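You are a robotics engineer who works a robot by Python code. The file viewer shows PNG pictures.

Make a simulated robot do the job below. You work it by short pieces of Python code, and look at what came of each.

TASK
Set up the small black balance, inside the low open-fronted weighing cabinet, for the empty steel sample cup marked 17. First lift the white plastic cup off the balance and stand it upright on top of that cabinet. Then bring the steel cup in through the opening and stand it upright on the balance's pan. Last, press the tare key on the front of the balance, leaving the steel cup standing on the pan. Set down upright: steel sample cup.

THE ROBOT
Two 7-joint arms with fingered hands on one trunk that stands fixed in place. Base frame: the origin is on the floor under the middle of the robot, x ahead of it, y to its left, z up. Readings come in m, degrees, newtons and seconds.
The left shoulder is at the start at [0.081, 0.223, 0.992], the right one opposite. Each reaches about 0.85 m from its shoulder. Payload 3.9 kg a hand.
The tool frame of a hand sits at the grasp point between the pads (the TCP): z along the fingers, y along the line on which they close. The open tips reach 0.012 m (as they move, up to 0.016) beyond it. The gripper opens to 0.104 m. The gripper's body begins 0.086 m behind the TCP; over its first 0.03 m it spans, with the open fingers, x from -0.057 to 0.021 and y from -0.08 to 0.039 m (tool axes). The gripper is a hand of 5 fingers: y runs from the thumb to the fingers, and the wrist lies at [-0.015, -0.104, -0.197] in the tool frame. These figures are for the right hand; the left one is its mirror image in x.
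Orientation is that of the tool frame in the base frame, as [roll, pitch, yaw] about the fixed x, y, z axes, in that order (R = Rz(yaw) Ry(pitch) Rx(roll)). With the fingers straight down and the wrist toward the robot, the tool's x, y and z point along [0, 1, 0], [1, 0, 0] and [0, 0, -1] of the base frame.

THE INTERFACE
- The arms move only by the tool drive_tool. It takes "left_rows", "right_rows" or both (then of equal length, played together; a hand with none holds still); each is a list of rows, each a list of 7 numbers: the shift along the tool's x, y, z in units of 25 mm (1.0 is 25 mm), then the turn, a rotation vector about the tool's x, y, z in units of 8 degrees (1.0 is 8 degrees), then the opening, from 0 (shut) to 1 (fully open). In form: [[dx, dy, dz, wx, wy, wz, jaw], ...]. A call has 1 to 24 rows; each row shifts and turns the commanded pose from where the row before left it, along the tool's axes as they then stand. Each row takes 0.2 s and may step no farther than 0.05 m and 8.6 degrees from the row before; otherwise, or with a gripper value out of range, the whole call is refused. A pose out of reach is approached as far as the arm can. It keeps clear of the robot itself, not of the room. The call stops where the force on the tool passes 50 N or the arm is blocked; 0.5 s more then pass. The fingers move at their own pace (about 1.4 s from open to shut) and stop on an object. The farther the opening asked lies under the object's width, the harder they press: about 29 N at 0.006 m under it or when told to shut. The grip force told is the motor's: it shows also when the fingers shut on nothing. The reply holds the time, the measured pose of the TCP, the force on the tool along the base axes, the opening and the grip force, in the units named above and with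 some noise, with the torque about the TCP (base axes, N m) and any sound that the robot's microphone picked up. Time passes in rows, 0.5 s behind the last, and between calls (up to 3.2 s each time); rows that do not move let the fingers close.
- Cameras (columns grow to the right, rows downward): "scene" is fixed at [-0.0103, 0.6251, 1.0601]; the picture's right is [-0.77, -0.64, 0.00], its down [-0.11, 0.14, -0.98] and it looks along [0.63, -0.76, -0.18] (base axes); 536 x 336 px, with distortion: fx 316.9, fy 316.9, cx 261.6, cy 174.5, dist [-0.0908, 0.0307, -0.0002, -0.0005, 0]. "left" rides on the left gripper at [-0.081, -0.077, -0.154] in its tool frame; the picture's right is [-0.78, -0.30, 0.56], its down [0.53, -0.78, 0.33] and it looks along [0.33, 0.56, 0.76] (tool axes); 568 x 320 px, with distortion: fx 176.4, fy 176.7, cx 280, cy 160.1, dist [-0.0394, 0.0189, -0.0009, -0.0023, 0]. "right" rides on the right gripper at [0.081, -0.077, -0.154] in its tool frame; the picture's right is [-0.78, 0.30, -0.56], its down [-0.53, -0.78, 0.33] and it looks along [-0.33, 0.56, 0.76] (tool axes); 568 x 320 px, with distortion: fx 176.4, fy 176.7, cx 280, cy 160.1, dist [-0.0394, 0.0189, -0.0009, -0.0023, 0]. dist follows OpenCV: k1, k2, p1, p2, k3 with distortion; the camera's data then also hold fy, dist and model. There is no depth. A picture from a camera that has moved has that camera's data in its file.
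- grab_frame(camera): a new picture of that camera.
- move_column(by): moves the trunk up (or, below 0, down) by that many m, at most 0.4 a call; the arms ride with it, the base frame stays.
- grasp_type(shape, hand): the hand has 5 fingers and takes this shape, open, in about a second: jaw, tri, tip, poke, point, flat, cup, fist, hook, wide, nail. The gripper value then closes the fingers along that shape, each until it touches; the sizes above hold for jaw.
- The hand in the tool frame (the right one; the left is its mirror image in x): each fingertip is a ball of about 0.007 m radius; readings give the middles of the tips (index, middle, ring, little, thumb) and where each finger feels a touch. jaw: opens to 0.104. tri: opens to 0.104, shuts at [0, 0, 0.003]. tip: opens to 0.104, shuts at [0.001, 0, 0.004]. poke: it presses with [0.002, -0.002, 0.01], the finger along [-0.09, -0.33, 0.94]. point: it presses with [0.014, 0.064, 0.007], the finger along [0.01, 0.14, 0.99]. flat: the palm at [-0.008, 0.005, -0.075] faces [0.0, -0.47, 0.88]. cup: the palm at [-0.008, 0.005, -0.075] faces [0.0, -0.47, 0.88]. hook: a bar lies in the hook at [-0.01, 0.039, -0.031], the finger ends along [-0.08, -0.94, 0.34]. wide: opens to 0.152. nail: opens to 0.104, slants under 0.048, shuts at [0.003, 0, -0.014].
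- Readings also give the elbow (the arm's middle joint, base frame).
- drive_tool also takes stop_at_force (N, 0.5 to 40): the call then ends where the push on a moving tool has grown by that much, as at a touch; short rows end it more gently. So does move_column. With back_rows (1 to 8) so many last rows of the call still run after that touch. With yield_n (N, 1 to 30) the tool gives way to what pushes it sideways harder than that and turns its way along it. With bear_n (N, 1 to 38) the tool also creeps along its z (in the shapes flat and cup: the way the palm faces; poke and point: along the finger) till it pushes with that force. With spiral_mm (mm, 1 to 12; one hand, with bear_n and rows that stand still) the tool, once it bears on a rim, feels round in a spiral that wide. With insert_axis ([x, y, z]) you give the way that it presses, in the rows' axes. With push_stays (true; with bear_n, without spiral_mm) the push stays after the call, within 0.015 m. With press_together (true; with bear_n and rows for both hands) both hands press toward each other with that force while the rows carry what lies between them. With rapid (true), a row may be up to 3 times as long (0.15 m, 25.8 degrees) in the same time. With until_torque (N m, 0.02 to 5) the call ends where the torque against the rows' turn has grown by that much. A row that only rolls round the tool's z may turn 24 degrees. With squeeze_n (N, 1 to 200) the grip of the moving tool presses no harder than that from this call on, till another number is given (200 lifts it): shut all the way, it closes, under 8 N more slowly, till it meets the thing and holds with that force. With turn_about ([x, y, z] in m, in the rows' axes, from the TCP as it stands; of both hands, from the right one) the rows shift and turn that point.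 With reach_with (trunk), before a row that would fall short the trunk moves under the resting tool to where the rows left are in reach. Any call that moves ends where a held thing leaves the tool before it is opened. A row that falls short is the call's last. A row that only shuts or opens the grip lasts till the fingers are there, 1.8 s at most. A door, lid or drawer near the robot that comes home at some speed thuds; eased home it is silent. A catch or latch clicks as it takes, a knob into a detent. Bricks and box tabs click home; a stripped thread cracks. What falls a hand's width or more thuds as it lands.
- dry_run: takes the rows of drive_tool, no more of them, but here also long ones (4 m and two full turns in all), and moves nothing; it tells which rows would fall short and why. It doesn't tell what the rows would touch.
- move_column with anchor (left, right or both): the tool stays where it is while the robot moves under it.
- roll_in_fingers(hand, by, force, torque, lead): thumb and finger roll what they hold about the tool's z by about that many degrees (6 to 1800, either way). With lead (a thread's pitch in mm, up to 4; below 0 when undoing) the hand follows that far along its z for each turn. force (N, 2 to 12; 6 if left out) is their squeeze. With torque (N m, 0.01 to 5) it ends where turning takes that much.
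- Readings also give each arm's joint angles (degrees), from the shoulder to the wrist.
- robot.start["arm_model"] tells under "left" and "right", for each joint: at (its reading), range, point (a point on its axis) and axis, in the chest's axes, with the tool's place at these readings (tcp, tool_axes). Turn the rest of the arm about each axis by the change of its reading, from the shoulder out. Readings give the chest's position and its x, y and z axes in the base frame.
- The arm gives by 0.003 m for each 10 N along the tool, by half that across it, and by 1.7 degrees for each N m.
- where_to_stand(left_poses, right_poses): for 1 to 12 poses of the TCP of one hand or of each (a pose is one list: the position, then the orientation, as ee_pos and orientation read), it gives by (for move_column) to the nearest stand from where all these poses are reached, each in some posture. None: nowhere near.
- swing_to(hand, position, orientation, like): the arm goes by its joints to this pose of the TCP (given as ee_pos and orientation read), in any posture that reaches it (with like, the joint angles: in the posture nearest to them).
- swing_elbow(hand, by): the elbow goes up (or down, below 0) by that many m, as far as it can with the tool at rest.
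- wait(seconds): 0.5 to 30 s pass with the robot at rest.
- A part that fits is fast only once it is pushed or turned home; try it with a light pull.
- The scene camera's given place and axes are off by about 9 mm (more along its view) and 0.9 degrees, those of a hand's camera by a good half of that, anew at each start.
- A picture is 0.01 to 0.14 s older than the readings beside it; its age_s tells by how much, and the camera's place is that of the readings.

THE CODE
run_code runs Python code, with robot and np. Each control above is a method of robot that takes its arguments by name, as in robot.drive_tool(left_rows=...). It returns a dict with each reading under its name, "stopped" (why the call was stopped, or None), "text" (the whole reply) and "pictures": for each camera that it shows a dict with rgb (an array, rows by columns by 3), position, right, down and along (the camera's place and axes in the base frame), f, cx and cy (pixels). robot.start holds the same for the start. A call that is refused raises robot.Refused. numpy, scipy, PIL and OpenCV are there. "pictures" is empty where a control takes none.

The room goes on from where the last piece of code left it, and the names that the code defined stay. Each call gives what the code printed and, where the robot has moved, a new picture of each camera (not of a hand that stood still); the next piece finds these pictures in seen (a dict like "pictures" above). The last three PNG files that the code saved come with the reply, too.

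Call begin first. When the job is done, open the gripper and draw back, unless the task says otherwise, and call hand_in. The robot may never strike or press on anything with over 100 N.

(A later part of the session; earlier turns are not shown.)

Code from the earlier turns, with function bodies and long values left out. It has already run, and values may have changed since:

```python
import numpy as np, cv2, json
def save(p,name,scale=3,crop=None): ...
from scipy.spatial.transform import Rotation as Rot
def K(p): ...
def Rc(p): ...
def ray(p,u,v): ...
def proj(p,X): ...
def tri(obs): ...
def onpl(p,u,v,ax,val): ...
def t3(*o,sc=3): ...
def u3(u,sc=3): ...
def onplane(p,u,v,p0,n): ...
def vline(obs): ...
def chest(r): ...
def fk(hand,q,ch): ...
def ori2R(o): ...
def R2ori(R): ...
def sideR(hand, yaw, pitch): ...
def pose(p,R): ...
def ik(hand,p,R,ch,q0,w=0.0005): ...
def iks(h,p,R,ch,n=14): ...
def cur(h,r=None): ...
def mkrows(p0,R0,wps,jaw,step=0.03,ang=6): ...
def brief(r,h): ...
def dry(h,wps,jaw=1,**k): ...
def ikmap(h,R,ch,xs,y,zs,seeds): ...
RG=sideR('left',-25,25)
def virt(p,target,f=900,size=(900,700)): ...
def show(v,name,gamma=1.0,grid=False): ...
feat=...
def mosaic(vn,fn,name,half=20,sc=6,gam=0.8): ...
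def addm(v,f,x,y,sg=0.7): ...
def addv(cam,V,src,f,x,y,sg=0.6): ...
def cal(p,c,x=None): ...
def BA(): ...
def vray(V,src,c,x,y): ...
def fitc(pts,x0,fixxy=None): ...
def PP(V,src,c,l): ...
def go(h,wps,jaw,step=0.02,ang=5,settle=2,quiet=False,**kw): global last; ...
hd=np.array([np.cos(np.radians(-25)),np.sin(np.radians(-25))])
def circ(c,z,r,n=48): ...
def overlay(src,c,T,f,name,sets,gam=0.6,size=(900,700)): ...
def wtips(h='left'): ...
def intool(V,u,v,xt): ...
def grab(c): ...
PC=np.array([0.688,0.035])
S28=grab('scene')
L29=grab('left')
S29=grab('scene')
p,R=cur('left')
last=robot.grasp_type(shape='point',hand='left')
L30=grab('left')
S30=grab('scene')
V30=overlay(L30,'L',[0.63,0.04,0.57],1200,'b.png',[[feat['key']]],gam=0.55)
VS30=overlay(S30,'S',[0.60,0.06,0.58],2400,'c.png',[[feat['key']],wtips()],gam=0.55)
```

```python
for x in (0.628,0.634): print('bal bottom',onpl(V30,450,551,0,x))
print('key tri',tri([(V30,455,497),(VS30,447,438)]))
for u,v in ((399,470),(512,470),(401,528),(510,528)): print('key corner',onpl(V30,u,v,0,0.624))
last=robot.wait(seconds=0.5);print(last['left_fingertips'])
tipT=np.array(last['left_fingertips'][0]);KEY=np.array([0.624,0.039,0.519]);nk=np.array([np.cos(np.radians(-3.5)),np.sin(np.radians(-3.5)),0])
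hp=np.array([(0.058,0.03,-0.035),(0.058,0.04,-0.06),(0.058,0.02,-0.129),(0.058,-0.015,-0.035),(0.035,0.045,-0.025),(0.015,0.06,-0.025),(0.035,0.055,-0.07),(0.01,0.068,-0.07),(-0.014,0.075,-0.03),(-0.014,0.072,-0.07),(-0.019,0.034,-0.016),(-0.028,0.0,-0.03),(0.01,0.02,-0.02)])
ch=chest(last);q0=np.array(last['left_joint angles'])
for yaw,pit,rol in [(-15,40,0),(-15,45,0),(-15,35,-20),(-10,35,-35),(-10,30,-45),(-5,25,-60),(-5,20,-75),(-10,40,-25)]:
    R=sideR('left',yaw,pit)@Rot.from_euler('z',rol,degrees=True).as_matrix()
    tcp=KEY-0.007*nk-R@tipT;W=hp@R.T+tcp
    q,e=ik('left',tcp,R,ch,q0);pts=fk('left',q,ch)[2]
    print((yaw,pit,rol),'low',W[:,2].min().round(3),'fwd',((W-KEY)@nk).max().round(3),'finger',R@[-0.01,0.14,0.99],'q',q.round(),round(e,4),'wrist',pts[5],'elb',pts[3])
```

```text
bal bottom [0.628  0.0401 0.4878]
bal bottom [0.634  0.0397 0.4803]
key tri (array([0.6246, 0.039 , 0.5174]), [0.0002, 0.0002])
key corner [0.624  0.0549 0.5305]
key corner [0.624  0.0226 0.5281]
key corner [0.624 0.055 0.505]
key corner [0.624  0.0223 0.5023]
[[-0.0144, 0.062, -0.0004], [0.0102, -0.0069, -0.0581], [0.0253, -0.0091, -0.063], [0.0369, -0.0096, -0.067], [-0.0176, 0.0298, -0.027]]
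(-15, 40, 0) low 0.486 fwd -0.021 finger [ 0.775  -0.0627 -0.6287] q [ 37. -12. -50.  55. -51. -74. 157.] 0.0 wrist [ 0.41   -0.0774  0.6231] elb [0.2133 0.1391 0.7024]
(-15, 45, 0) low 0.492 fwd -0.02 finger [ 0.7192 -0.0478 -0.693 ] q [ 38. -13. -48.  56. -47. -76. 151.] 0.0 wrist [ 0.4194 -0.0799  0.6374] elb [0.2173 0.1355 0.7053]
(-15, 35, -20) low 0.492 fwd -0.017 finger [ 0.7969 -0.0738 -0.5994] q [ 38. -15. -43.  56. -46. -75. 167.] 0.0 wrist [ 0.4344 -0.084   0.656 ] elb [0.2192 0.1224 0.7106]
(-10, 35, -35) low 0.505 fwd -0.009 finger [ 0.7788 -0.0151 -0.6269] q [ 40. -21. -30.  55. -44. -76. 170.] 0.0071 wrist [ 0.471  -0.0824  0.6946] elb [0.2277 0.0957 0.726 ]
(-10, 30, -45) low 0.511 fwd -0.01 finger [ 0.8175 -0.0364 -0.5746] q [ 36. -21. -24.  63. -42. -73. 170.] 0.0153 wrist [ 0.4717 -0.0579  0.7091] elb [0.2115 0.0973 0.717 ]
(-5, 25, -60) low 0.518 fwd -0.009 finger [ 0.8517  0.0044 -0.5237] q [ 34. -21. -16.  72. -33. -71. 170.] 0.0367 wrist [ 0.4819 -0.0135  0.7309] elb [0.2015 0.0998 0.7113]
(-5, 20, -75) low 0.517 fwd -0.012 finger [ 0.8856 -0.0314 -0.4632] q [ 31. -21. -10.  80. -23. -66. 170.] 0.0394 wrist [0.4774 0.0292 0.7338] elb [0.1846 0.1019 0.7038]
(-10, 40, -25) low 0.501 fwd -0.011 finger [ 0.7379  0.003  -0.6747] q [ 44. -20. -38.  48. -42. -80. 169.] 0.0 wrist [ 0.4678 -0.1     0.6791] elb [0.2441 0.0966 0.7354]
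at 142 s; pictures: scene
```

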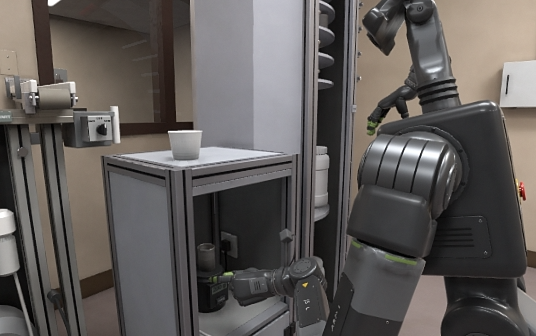

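```python
tl=np.radians(21);chl=(np.array([0.07,0,0.90]),Rot.from_euler('y',tl).as_matrix())
for nm,c in (('now',ch),('low',chl)):
  print(nm)
  for yaw,pit,rol in [(-30,45,0),(-30,40,-15),(-30,35,-25),(-25,35,-30),(-25,30,-40),(-35,35,-25),(-20,25,-50),(-15,20,-65)]:
    R=sideR('left',yaw,pit)@Rot.from_euler('z',rol,degrees=True).as_matrix()
    tcp=KEY-0.007*nk-R@tipT;W=hp@R.T+tcp
    q,e=ik('left',tcp,R,c,np.array([30,-5,-35,70,-45,-65,140.]));pts=fk('left',q,c)[2]
    print((yaw,pit,rol),'low',W[:,2].min().round(3),'fwd',((W-KEY)@nk).max().round(3),'finger',(R@[-0.01,0.14,0.99]).round(2),'q',q.round(),round(e,4),'wrist',pts[5].round(3),'elb',pts[3].round(2),'cam',(tcp+R@[-.081,-.077,-.154]).round(3))
```

```text
now
(-30, 45, 0) low 0.492 fwd -0.02 finger [ 0.68 -0.23 -0.69] q [ 28.  -6. -43.  72. -48. -63. 134.] 0.0 wrist [ 0.395 -0.025  0.637] elb [0.17 0.18 0.68] cam [ 0.494 -0.05   0.675]
(-30, 40, -15) low 0.494 fwd -0.023 finger [ 0.71 -0.25 -0.66] q [ 29. -10. -38.  71. -45. -64. 142.] 0.0 wrist [ 0.41  -0.036  0.657] elb [0.18 0.15 0.68] cam [ 0.512 -0.035  0.695]
(-30, 35, -25) low 0.496 fwd -0.021 finger [ 0.74 -0.28 -0.61] q [ 28. -12. -34.  72. -43. -64. 148.] 0.0 wrist [ 0.417 -0.034  0.668] elb [0.17 0.14 0.69] cam [ 0.518 -0.017  0.705]
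(-25, 35, -30) low 0.501 fwd -0.017 finger [ 0.76 -0.21 -0.62] q [ 31. -16. -31.  68. -44. -68. 153.] 0.0 wrist [ 0.434 -0.05   0.679] elb [0.19 0.12 0.7 ] cam [ 0.532 -0.017  0.711]
(-25, 30, -40) low 0.506 fwd -0.016 finger [ 0.79 -0.24 -0.57] q [ 30. -17. -28.  71. -41. -66. 158.] 0.0 wrist [ 0.439 -0.039  0.691] elb [0.18 0.12 0.7 ] cam [0.533 0.008 0.717]
(-35, 35, -25) low 0.496 fwd -0.022 finger [ 0.72 -0.34 -0.61] q [ 27.  -9. -35.  76. -39. -61. 143.] 0.0 wrist [ 0.412 -0.016  0.668] elb [0.17 0.16 0.68] cam [ 0.514 -0.008  0.705]
(-20, 25, -50) low 0.512 fwd -0.015 finger [ 0.84 -0.2  -0.51] q [ 30. -19. -23.  72. -41. -65. 167.] 0.0 wrist [ 0.448 -0.037  0.701] elb [0.18 0.11 0.7 ] cam [0.532 0.029 0.719]
(-15, 20, -65) low 0.517 fwd -0.014 finger [ 0.88 -0.16 -0.45] q [ 29. -21. -16.  77. -33. -63. 170.] 0.0093 wrist [ 0.459 -0.007  0.719] elb [0.18 0.1  0.7 ] cam [0.529 0.065 0.716]
low
(-30, 45, 0) low 0.492 fwd -0.02 finger [ 0.68 -0.23 -0.69] q [ 32.  -5. -43.  95. -44. -77. 118.] 0.0 wrist [ 0.395 -0.025  0.637] elb [0.18 0.18 0.57] cam [ 0.494 -0.05   0.675]
(-30, 40, -15) low 0.494 fwd -0.023 finger [ 0.71 -0.25 -0.66] q [ 32. -11. -38.  93. -43. -79. 127.] 0.0 wrist [ 0.41  -0.036  0.657] elb [0.18 0.15 0.58] cam [ 0.512 -0.035  0.695]
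(-30, 35, -25) low 0.496 fwd -0.021 finger [ 0.74 -0.28 -0.61] q [ 32. -14. -35.  94. -42. -79. 133.] 0.0 wrist [ 0.417 -0.034  0.668] elb [0.18 0.13 0.58] cam [ 0.518 -0.017  0.705]
(-25, 35, -30) low 0.501 fwd -0.017 finger [ 0.76 -0.21 -0.62] q [ 34. -19. -32.  90. -45. -82. 139.] 0.0 wrist [ 0.434 -0.05   0.679] elb [0.19 0.11 0.59] cam [ 0.532 -0.017  0.711]
(-25, 30, -40) low 0.506 fwd -0.016 finger [ 0.79 -0.24 -0.57] q [ 33. -20. -29.  92. -41. -81. 145.] 0.0 wrist [ 0.439 -0.039  0.691] elb [0.19 0.1  0.59] cam [0.533 0.008 0.717]
(-35, 35, -25) low 0.496 fwd -0.022 finger [ 0.72 -0.34 -0.61] q [ 31. -10. -35.  97. -37. -77. 129.] 0.0 wrist [ 0.412 -0.016  0.668] elb [0.18 0.15 0.57] cam [ 0.514 -0.008  0.705]
(-20, 25, -50) low 0.512 fwd -0.015 finger [ 0.84 -0.2  -0.51] q [ 35. -21. -28.  91. -39. -83. 157.] 0.0 wrist [ 0.448 -0.037  0.701] elb [0.2 0.1 0.6] cam [0.532 0.029 0.719]
(-15, 20, -65) low 0.517 fwd -0.014 finger [ 0.88 -0.16 -0.45] q [ 37. -21. -24.  94. -33. -83. 170.] 0.0 wrist [ 0.459 -0.019  0.716] elb [0.2 0.1 0.6] cam [0.529 0.065 0.716]
at 142 s; pictures: none, as the robot has not moved
```

```python
RK=sideR('left',-28,27)@Rot.from_euler('z',-48,degrees=True).as_matrix()
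KEY=np.array([0.6245,0.039,0.519])
def tk(d,dz=0): return KEY-(0.007+d)*nk-RK@tipT+[0,0,dz]
print(tk(0))
dry('left',[(tk(0.07,0.06),RK),(tk(0.04,0.005),RK),(tk(-0.008),RK)],ang=6)
go('left',[(tk(0.07,0.06),RK)],1,step=0.015,ang=4)
go('left',[(tk(0.04,0.005),RK)],1,step=0.008,stop_at_force=4)
print(wtips()[0],last['left_fingertips'])
L31=grab('left');S31=grab('scene')
V31=overlay(L31,'L',[0.61,0.04,0.54],1000,'b.png',[[KEY],wtips()],gam=0.55);VS31=overlay(S31,'S',[0.58,0.05,0.55],2600,'c.png',[[KEY],wtips()],gam=0.55);
```

```text
[ 0.6079 -0.0146  0.5513]
13 every row is in reach
left fingertips at the last pose, as now bent (base frame): [[0.629, 0.038, 0.519], [0.567, -0.002, 0.576], [0.554, -0.009, 0.571], [0.543, -0.014, 0.566], [0.609, 0.028, 0.555]]
t 145.4 stop None pos [0.5408, -0.0113, 0.61] ori [-124.4, 37.0, -140.1] F [-0.2, -0.1, -0.4] w 0.0 gf 0.0 
   q [26.9, -3.3, -43.2, 98.7, -26.4, -84.9, 164.4] elbow [0.1659, 0.1922, 0.6765]
   > left joints allow a turn about the tool's z of: [360.0, -30.0]
t 148.4 stop None pos [0.5688, -0.0122, 0.5578] ori [-124.1, 36.7, -140.0] F [0.3, -0.6, -0.3] w 0.0 gf 0.1 
   q [30.9, -1.6, -44.9, 86.1, -23.2, -75.5, 171.1] elbow [0.1863, 0.2011, 0.6792]
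   > left joints allow a turn about the tool's z of: [360.0, -30.0]
[0.5785 0.0417 0.5254] [[-0.0144, 0.062, -0.0004], [0.0102, -0.0069, -0.0581], [0.0253, -0.0091, -0.063], [0.0369, -0.0096, -0.067], [-0.0176, 0.0298, -0.027]]
at 148 s; pictures: scene, left, b.png, c.png
```

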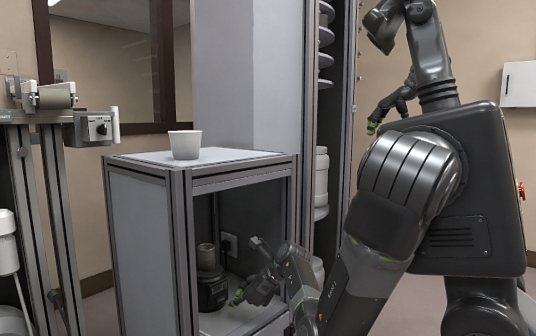

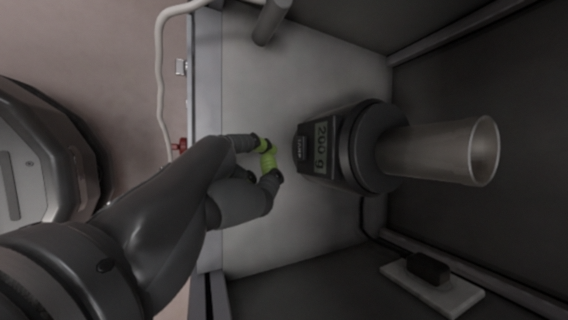

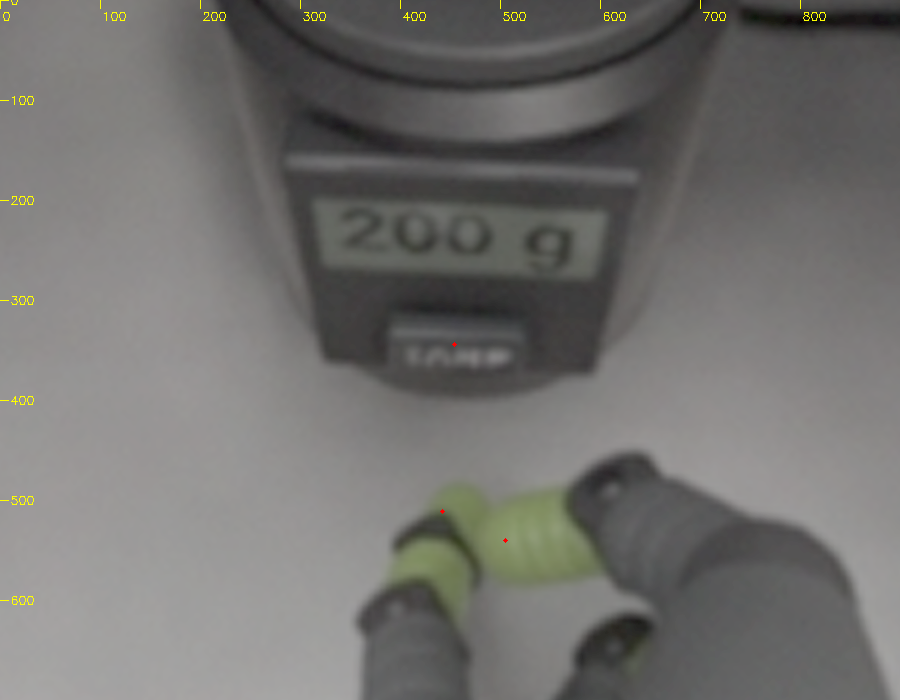

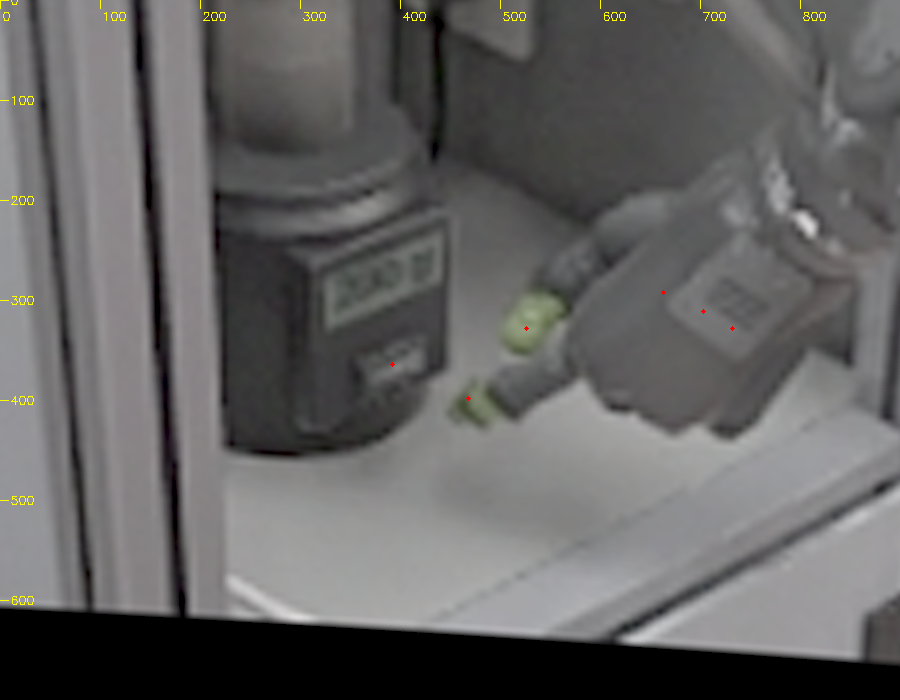

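```python
kk=tri([(V31,457,353),(VS31,390,364),(V30,455,497)]);print('key',kk)
print('thumb knuckle',tri([(V31,612,487),(VS31,556,277)]),'tip',tri([(V31,458,510),(VS31,465,407)]),wtips()[0])
print('panel',tri([(V31,313,199),(VS31,324,276)]),tri([(V31,609,211),(VS31,441,232)]))
KEY=np.array([kk[0][0],kk[0][1],0.518])
dry('left',[(tk(0.015),RK),(tk(-0.008),RK)],step=0.008)
```

```text
key (array([0.6239, 0.039 , 0.5182]), [0.0015, 0.0017, 0.0002])
thumb knuckle (array([0.5617, 0.0131, 0.5751]), [0.0009, 0.0009]) tip (array([0.5825, 0.0386, 0.5177]), [0.0007, 0.0007]) [0.5785 0.0417 0.5254]
panel (array([0.6299, 0.0682, 0.5683]), [0.0008, 0.0008]) (array([0.6289, 0.0072, 0.5649]), [0.0004, 0.0004])
7 every row is in reach
left fingertips at the last pose, as now bent (base frame): [[0.624, 0.039, 0.517], [0.563, -0.001, 0.575], [0.55, -0.008, 0.569], [0.539, -0.013, 0.565], [0.605, 0.028, 0.553]]
at 148 s; pictures: scene
```

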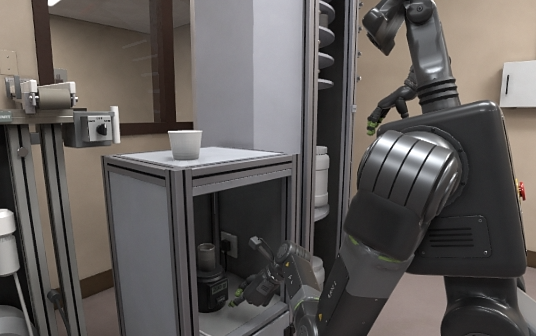

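```python
KEY=np.array([0.624,0.040,0.5205])
go('left',[(tk(0.009),RK)],1,step=0.005,stop_at_force=3);print(wtips()[0])
L32=grab('left');overlay(L32,'L',[0.61,0.04,0.54],1000,'a.png',[[KEY],wtips()],gam=0.55)
if not last['stopped']:
    p,R=cur('left');dt=R.T@nk
    rows=[[*map(float,dt*0.0008/0.025),0,0,0,1.0]]*21+[[*map(float,-dt*0.006/0.025),0,0,0,1.0]]*3
    last=robot.drive_tool(left_rows=rows,stop_at_force=3.5,back_rows=3);brief(last,'left');print(wtips()[0])
    L33=grab('left');overlay(L33,'L',[0.61,0.04,0.54],1000,'b.png',[[KEY],wtips()],gam=0.55)
```

```text
t 150.4 stop None pos [0.5976, -0.0131, 0.5515] ori [-124.5, 36.5, -140.3] F [-0.4, -0.6, -0.8] w 0.0 gf 0.1 
   q [36.0, -2.0, -45.7, 79.1, -20.0, -73.3, 172.5] elbow [0.2153, 0.1957, 0.6924]
   > left joints allow a turn about the tool's z of: [360.0, -40.0]
[0.6071 0.0409 0.5192]
t 154.7 stop None pos [0.5889, -0.0123, 0.5522] ori [-124.5, 36.5, -140.3] F [0.4, -0.1, 0.2] w 0.0959 gf 0.1 
   q [34.6, -1.9, -45.4, 80.9, -21.0, -74.0, 172.1] elbow [0.2121, 0.1976, 0.69]
   > left joints allow a turn about the tool's z of: [360.0, -40.0]
   > a touch in row 14; it went on from row 22
   > heard: click
[0.598  0.0423 0.5192]
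at 155 s; pictures: scene, left, a.png, b.png
```

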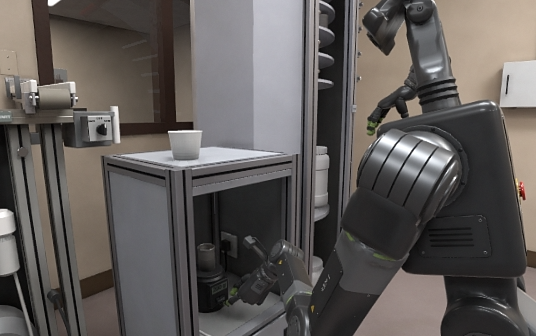

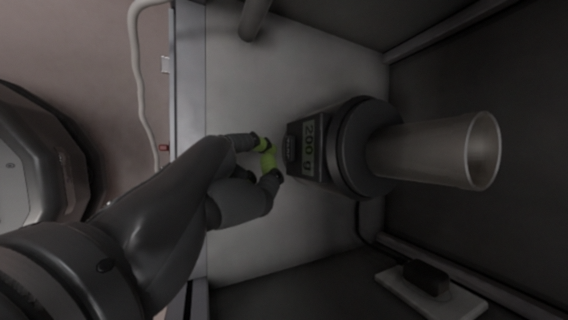

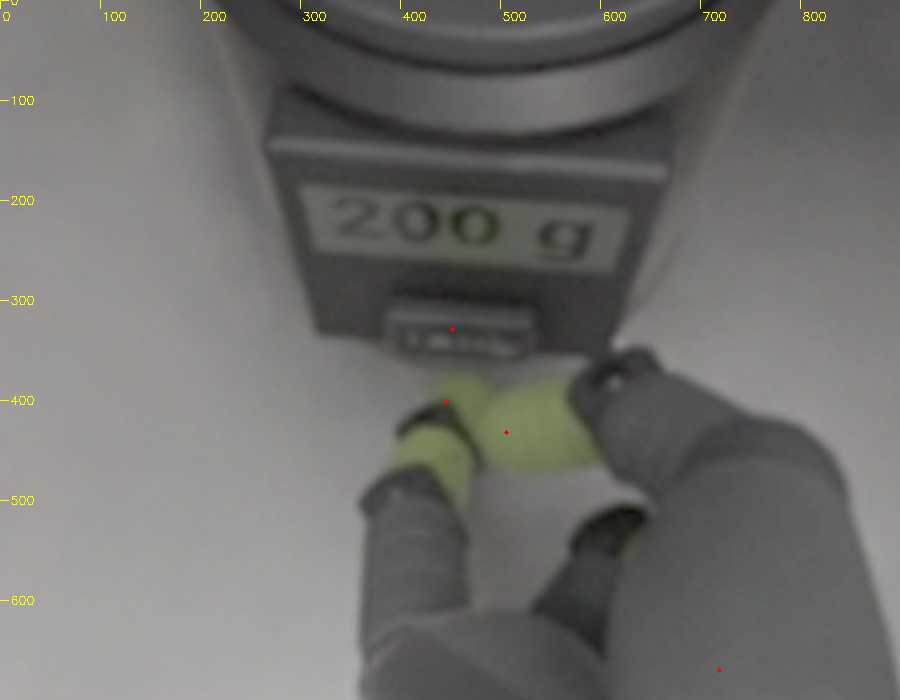

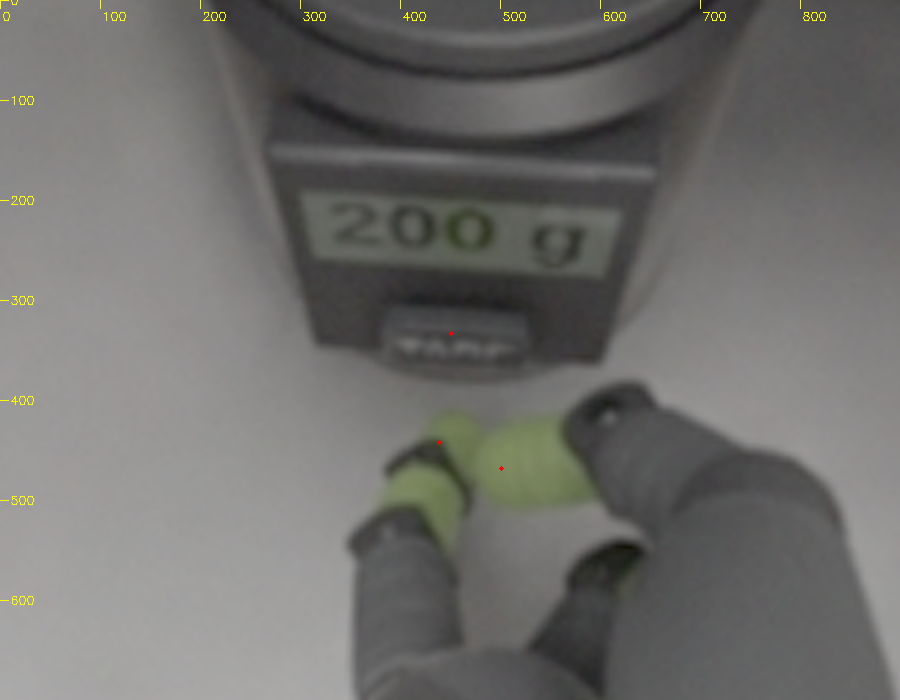

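```python
print(last['text'])
last=robot.wait(seconds=3);brief(last,'left')
L34=grab('left');overlay(L34,'L',[0.61,0.04,0.54],1000,'b.png',[[KEY],wtips()],gam=0.55);
```

```text
time_s: 154.7
left_ee_pos: [0.5889, -0.0123, 0.5522]
left_orientation: [-124.5, 36.5, -140.3]
left_contact_force: [0.4, -0.1, 0.2]
left_ft_torque: [0.01, 0.0, -0.01]
left_width: 0.0959
left_gripper_force: 0.1
left_shape: point
left_fingertips: [[-0.014, 0.0629, -0.0007], [0.0102, -0.0069, -0.0581], [0.0253, -0.0091, -0.063], [0.0369, -0.0096, -0.067], [-0.0176, 0.0298, -0.027]]
left_joint angles: [34.6, -1.9, -45.4, 80.9, -21.0, -74.0, 172.1]
left_elbow: [0.2121, 0.1976, 0.69]
right_ee_pos: [0.273, -0.3314, 1.0205]
right_orientation: [-179.9, 0.1, 90.1]
right_contact_force: [-0.3, 0.0, -0.5]
right_ft_torque: [-0.02, 0.01, -0.01]
right_width: 0.1036
right_gripper_force: 0.1
right_shape: jaw
right_fingertips: [[0.0066, 0.0584, 0.0026], [-0.0114, 0.0592, 0.0044], [-0.0277, 0.0591, 0.0001], [-0.0429, 0.0569, -0.0193], [-0.0005, -0.059, 0.0022]]
right_joint angles: [90.7, 86.1, -5.1, 136.4, -65.8, 115.4, -126.6]
right_elbow: [0.1108, -0.5501, 1.0043]
left joints allow a turn about the tool's z of: [360.0, -40.0]
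a touch in row 14; it went on from row 22
trunk travel left (down, up): [-0.124, 0.267]
chest position: [0.0436, -0.0018, 1.002]
chest axes: [[0.9679, 0.0005, -0.2514], [0.0, 1.0, 0.002], [0.2514, -0.0019, 0.9679]]
heard: click
t 157.7 stop None pos [0.5889, -0.0127, 0.552] ori [-124.5, 36.5, -140.3] F [-1.3, 0.1, 0.1] w 0.0959 gf 0.1 
   q [34.6, -1.9, -45.4, 80.8, -21.0, -73.9, 172.1] elbow [0.2121, 0.1976, 0.69]
at 158 s; pictures: scene, b.png
```

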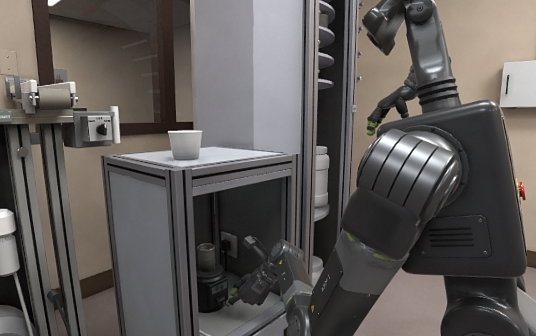

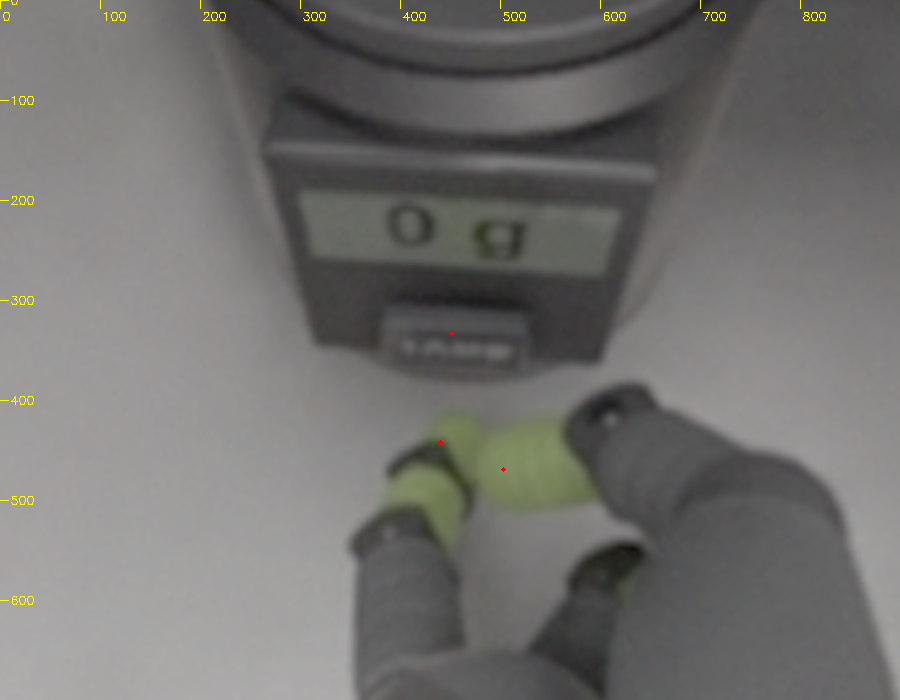

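```python
go('left',[(tk(0.04,0.01),RK),(tk(0.075,0.06),RK)],1,step=0.012)
go('left',[([0.50,0.07,0.66],RG)],1,step=0.015,ang=4)
L35=grab('left');overlay(L35,'L',[0.66,0.04,0.59],1200,'a.png',[],gam=0.55)
go('left',[([0.385,0.08,0.71],RG)],1,step=0.02)
last=robot.grasp_type(shape='jaw',hand='left');last=robot.wait(seconds=2);brief(last,'left')
S36=grab('scene');L36=grab('left')
overlay(S36,'S',[0.62,0.08,0.78],1150,'b.png',[],gam=0.7)
overlay(L36,'L',[0.66,0.04,0.59],1400,'c.png',[],gam=0.55);
```

```text
t 160.2 stop None pos [0.5312, -0.0076, 0.6116] ori [-124.6, 36.5, -140.3] F [0.1, 0.6, 0.2] w 0.0959 gf 0.0 
   q [29.2, 0.9, -47.6, 101.2, -22.4, -88.2, 168.6] elbow [0.175, 0.2143, 0.6773]
   > left joints allow a turn about the tool's z of: [230.0, -30.0]
t 163.1 stop None pos [0.501, 0.0695, 0.6609] ori [-179.7, 65.0, 155.1] F [-0.2, 0.5, -0.1] w 0.0959 gf 0.0 
   q [27.7, 21.7, -62.1, 115.5, -46.6, -85.7, 150.7] elbow [0.1597, 0.3281, 0.6914]
   > left joints allow a turn about the tool's z of: [360.0, -90.0]
t 165.7 stop None pos [0.3828, 0.0796, 0.7076] ori [179.3, 65.0, 154.1] F [0.1, 0.0, -0.5] w 0.0959 gf 0.0 
   q [13.8, 24.1, -68.3, 134.6, -62.5, -95.1, 143.2] elbow [0.086, 0.3405, 0.6846]
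   > left joints allow a turn about the tool's z of: [160.0, -60.0]
t 168.7 stop None pos [0.3828, 0.0796, 0.7077] ori [179.5, 65.2, 154.4] F [0.5, 0.0, 0.7] w 0.1042 gf 0.0 
   q [13.8, 24.1, -68.3, 134.6, -62.5, -95.1, 143.2] elbow [0.086, 0.3405, 0.6846]
at 169 s; pictures: scene, left, a.png, b.png, c.png
```

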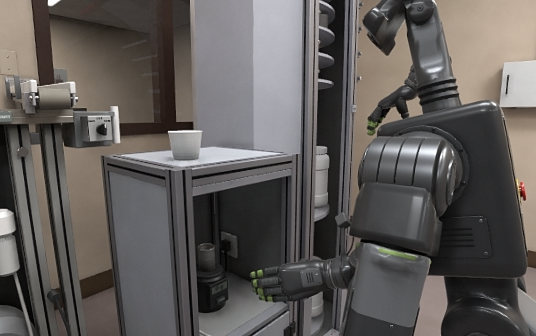

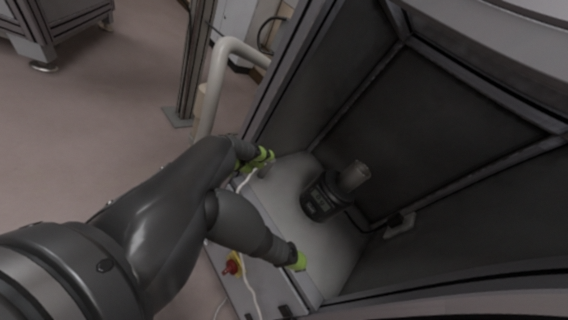

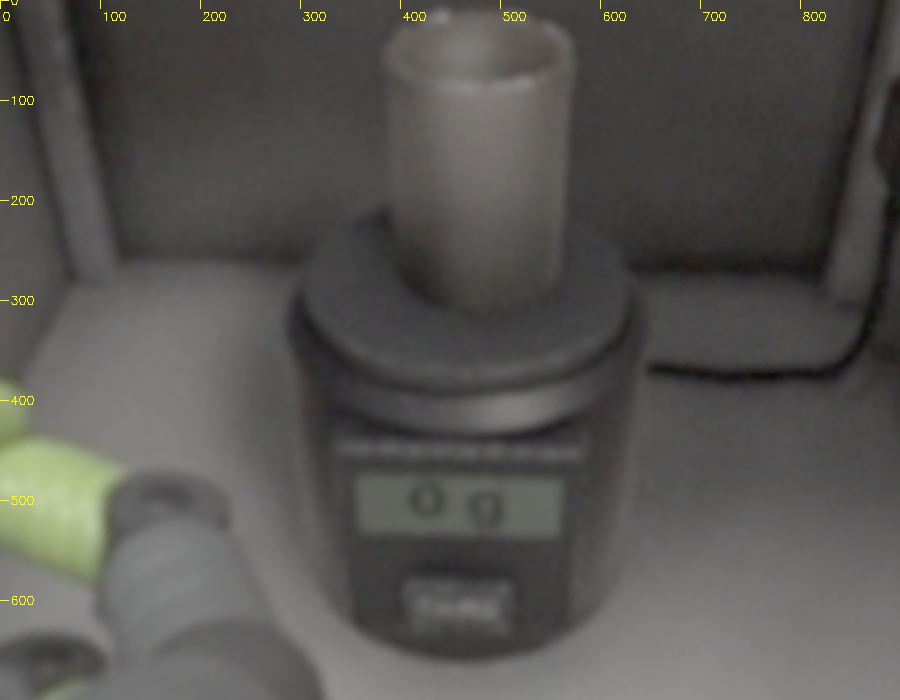

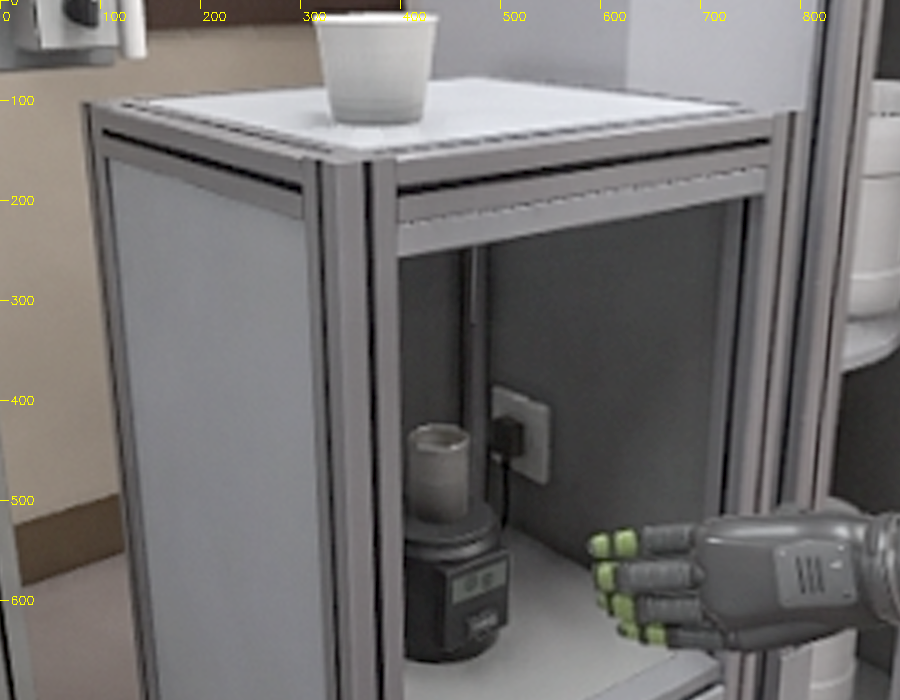

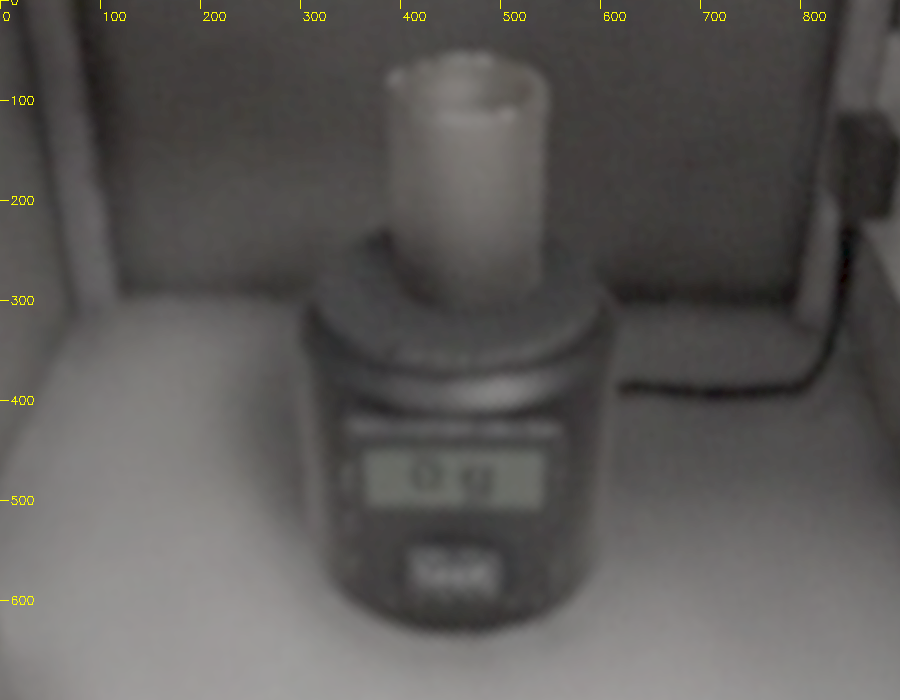

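Request:
hand_in()

```text
Handed in.
```

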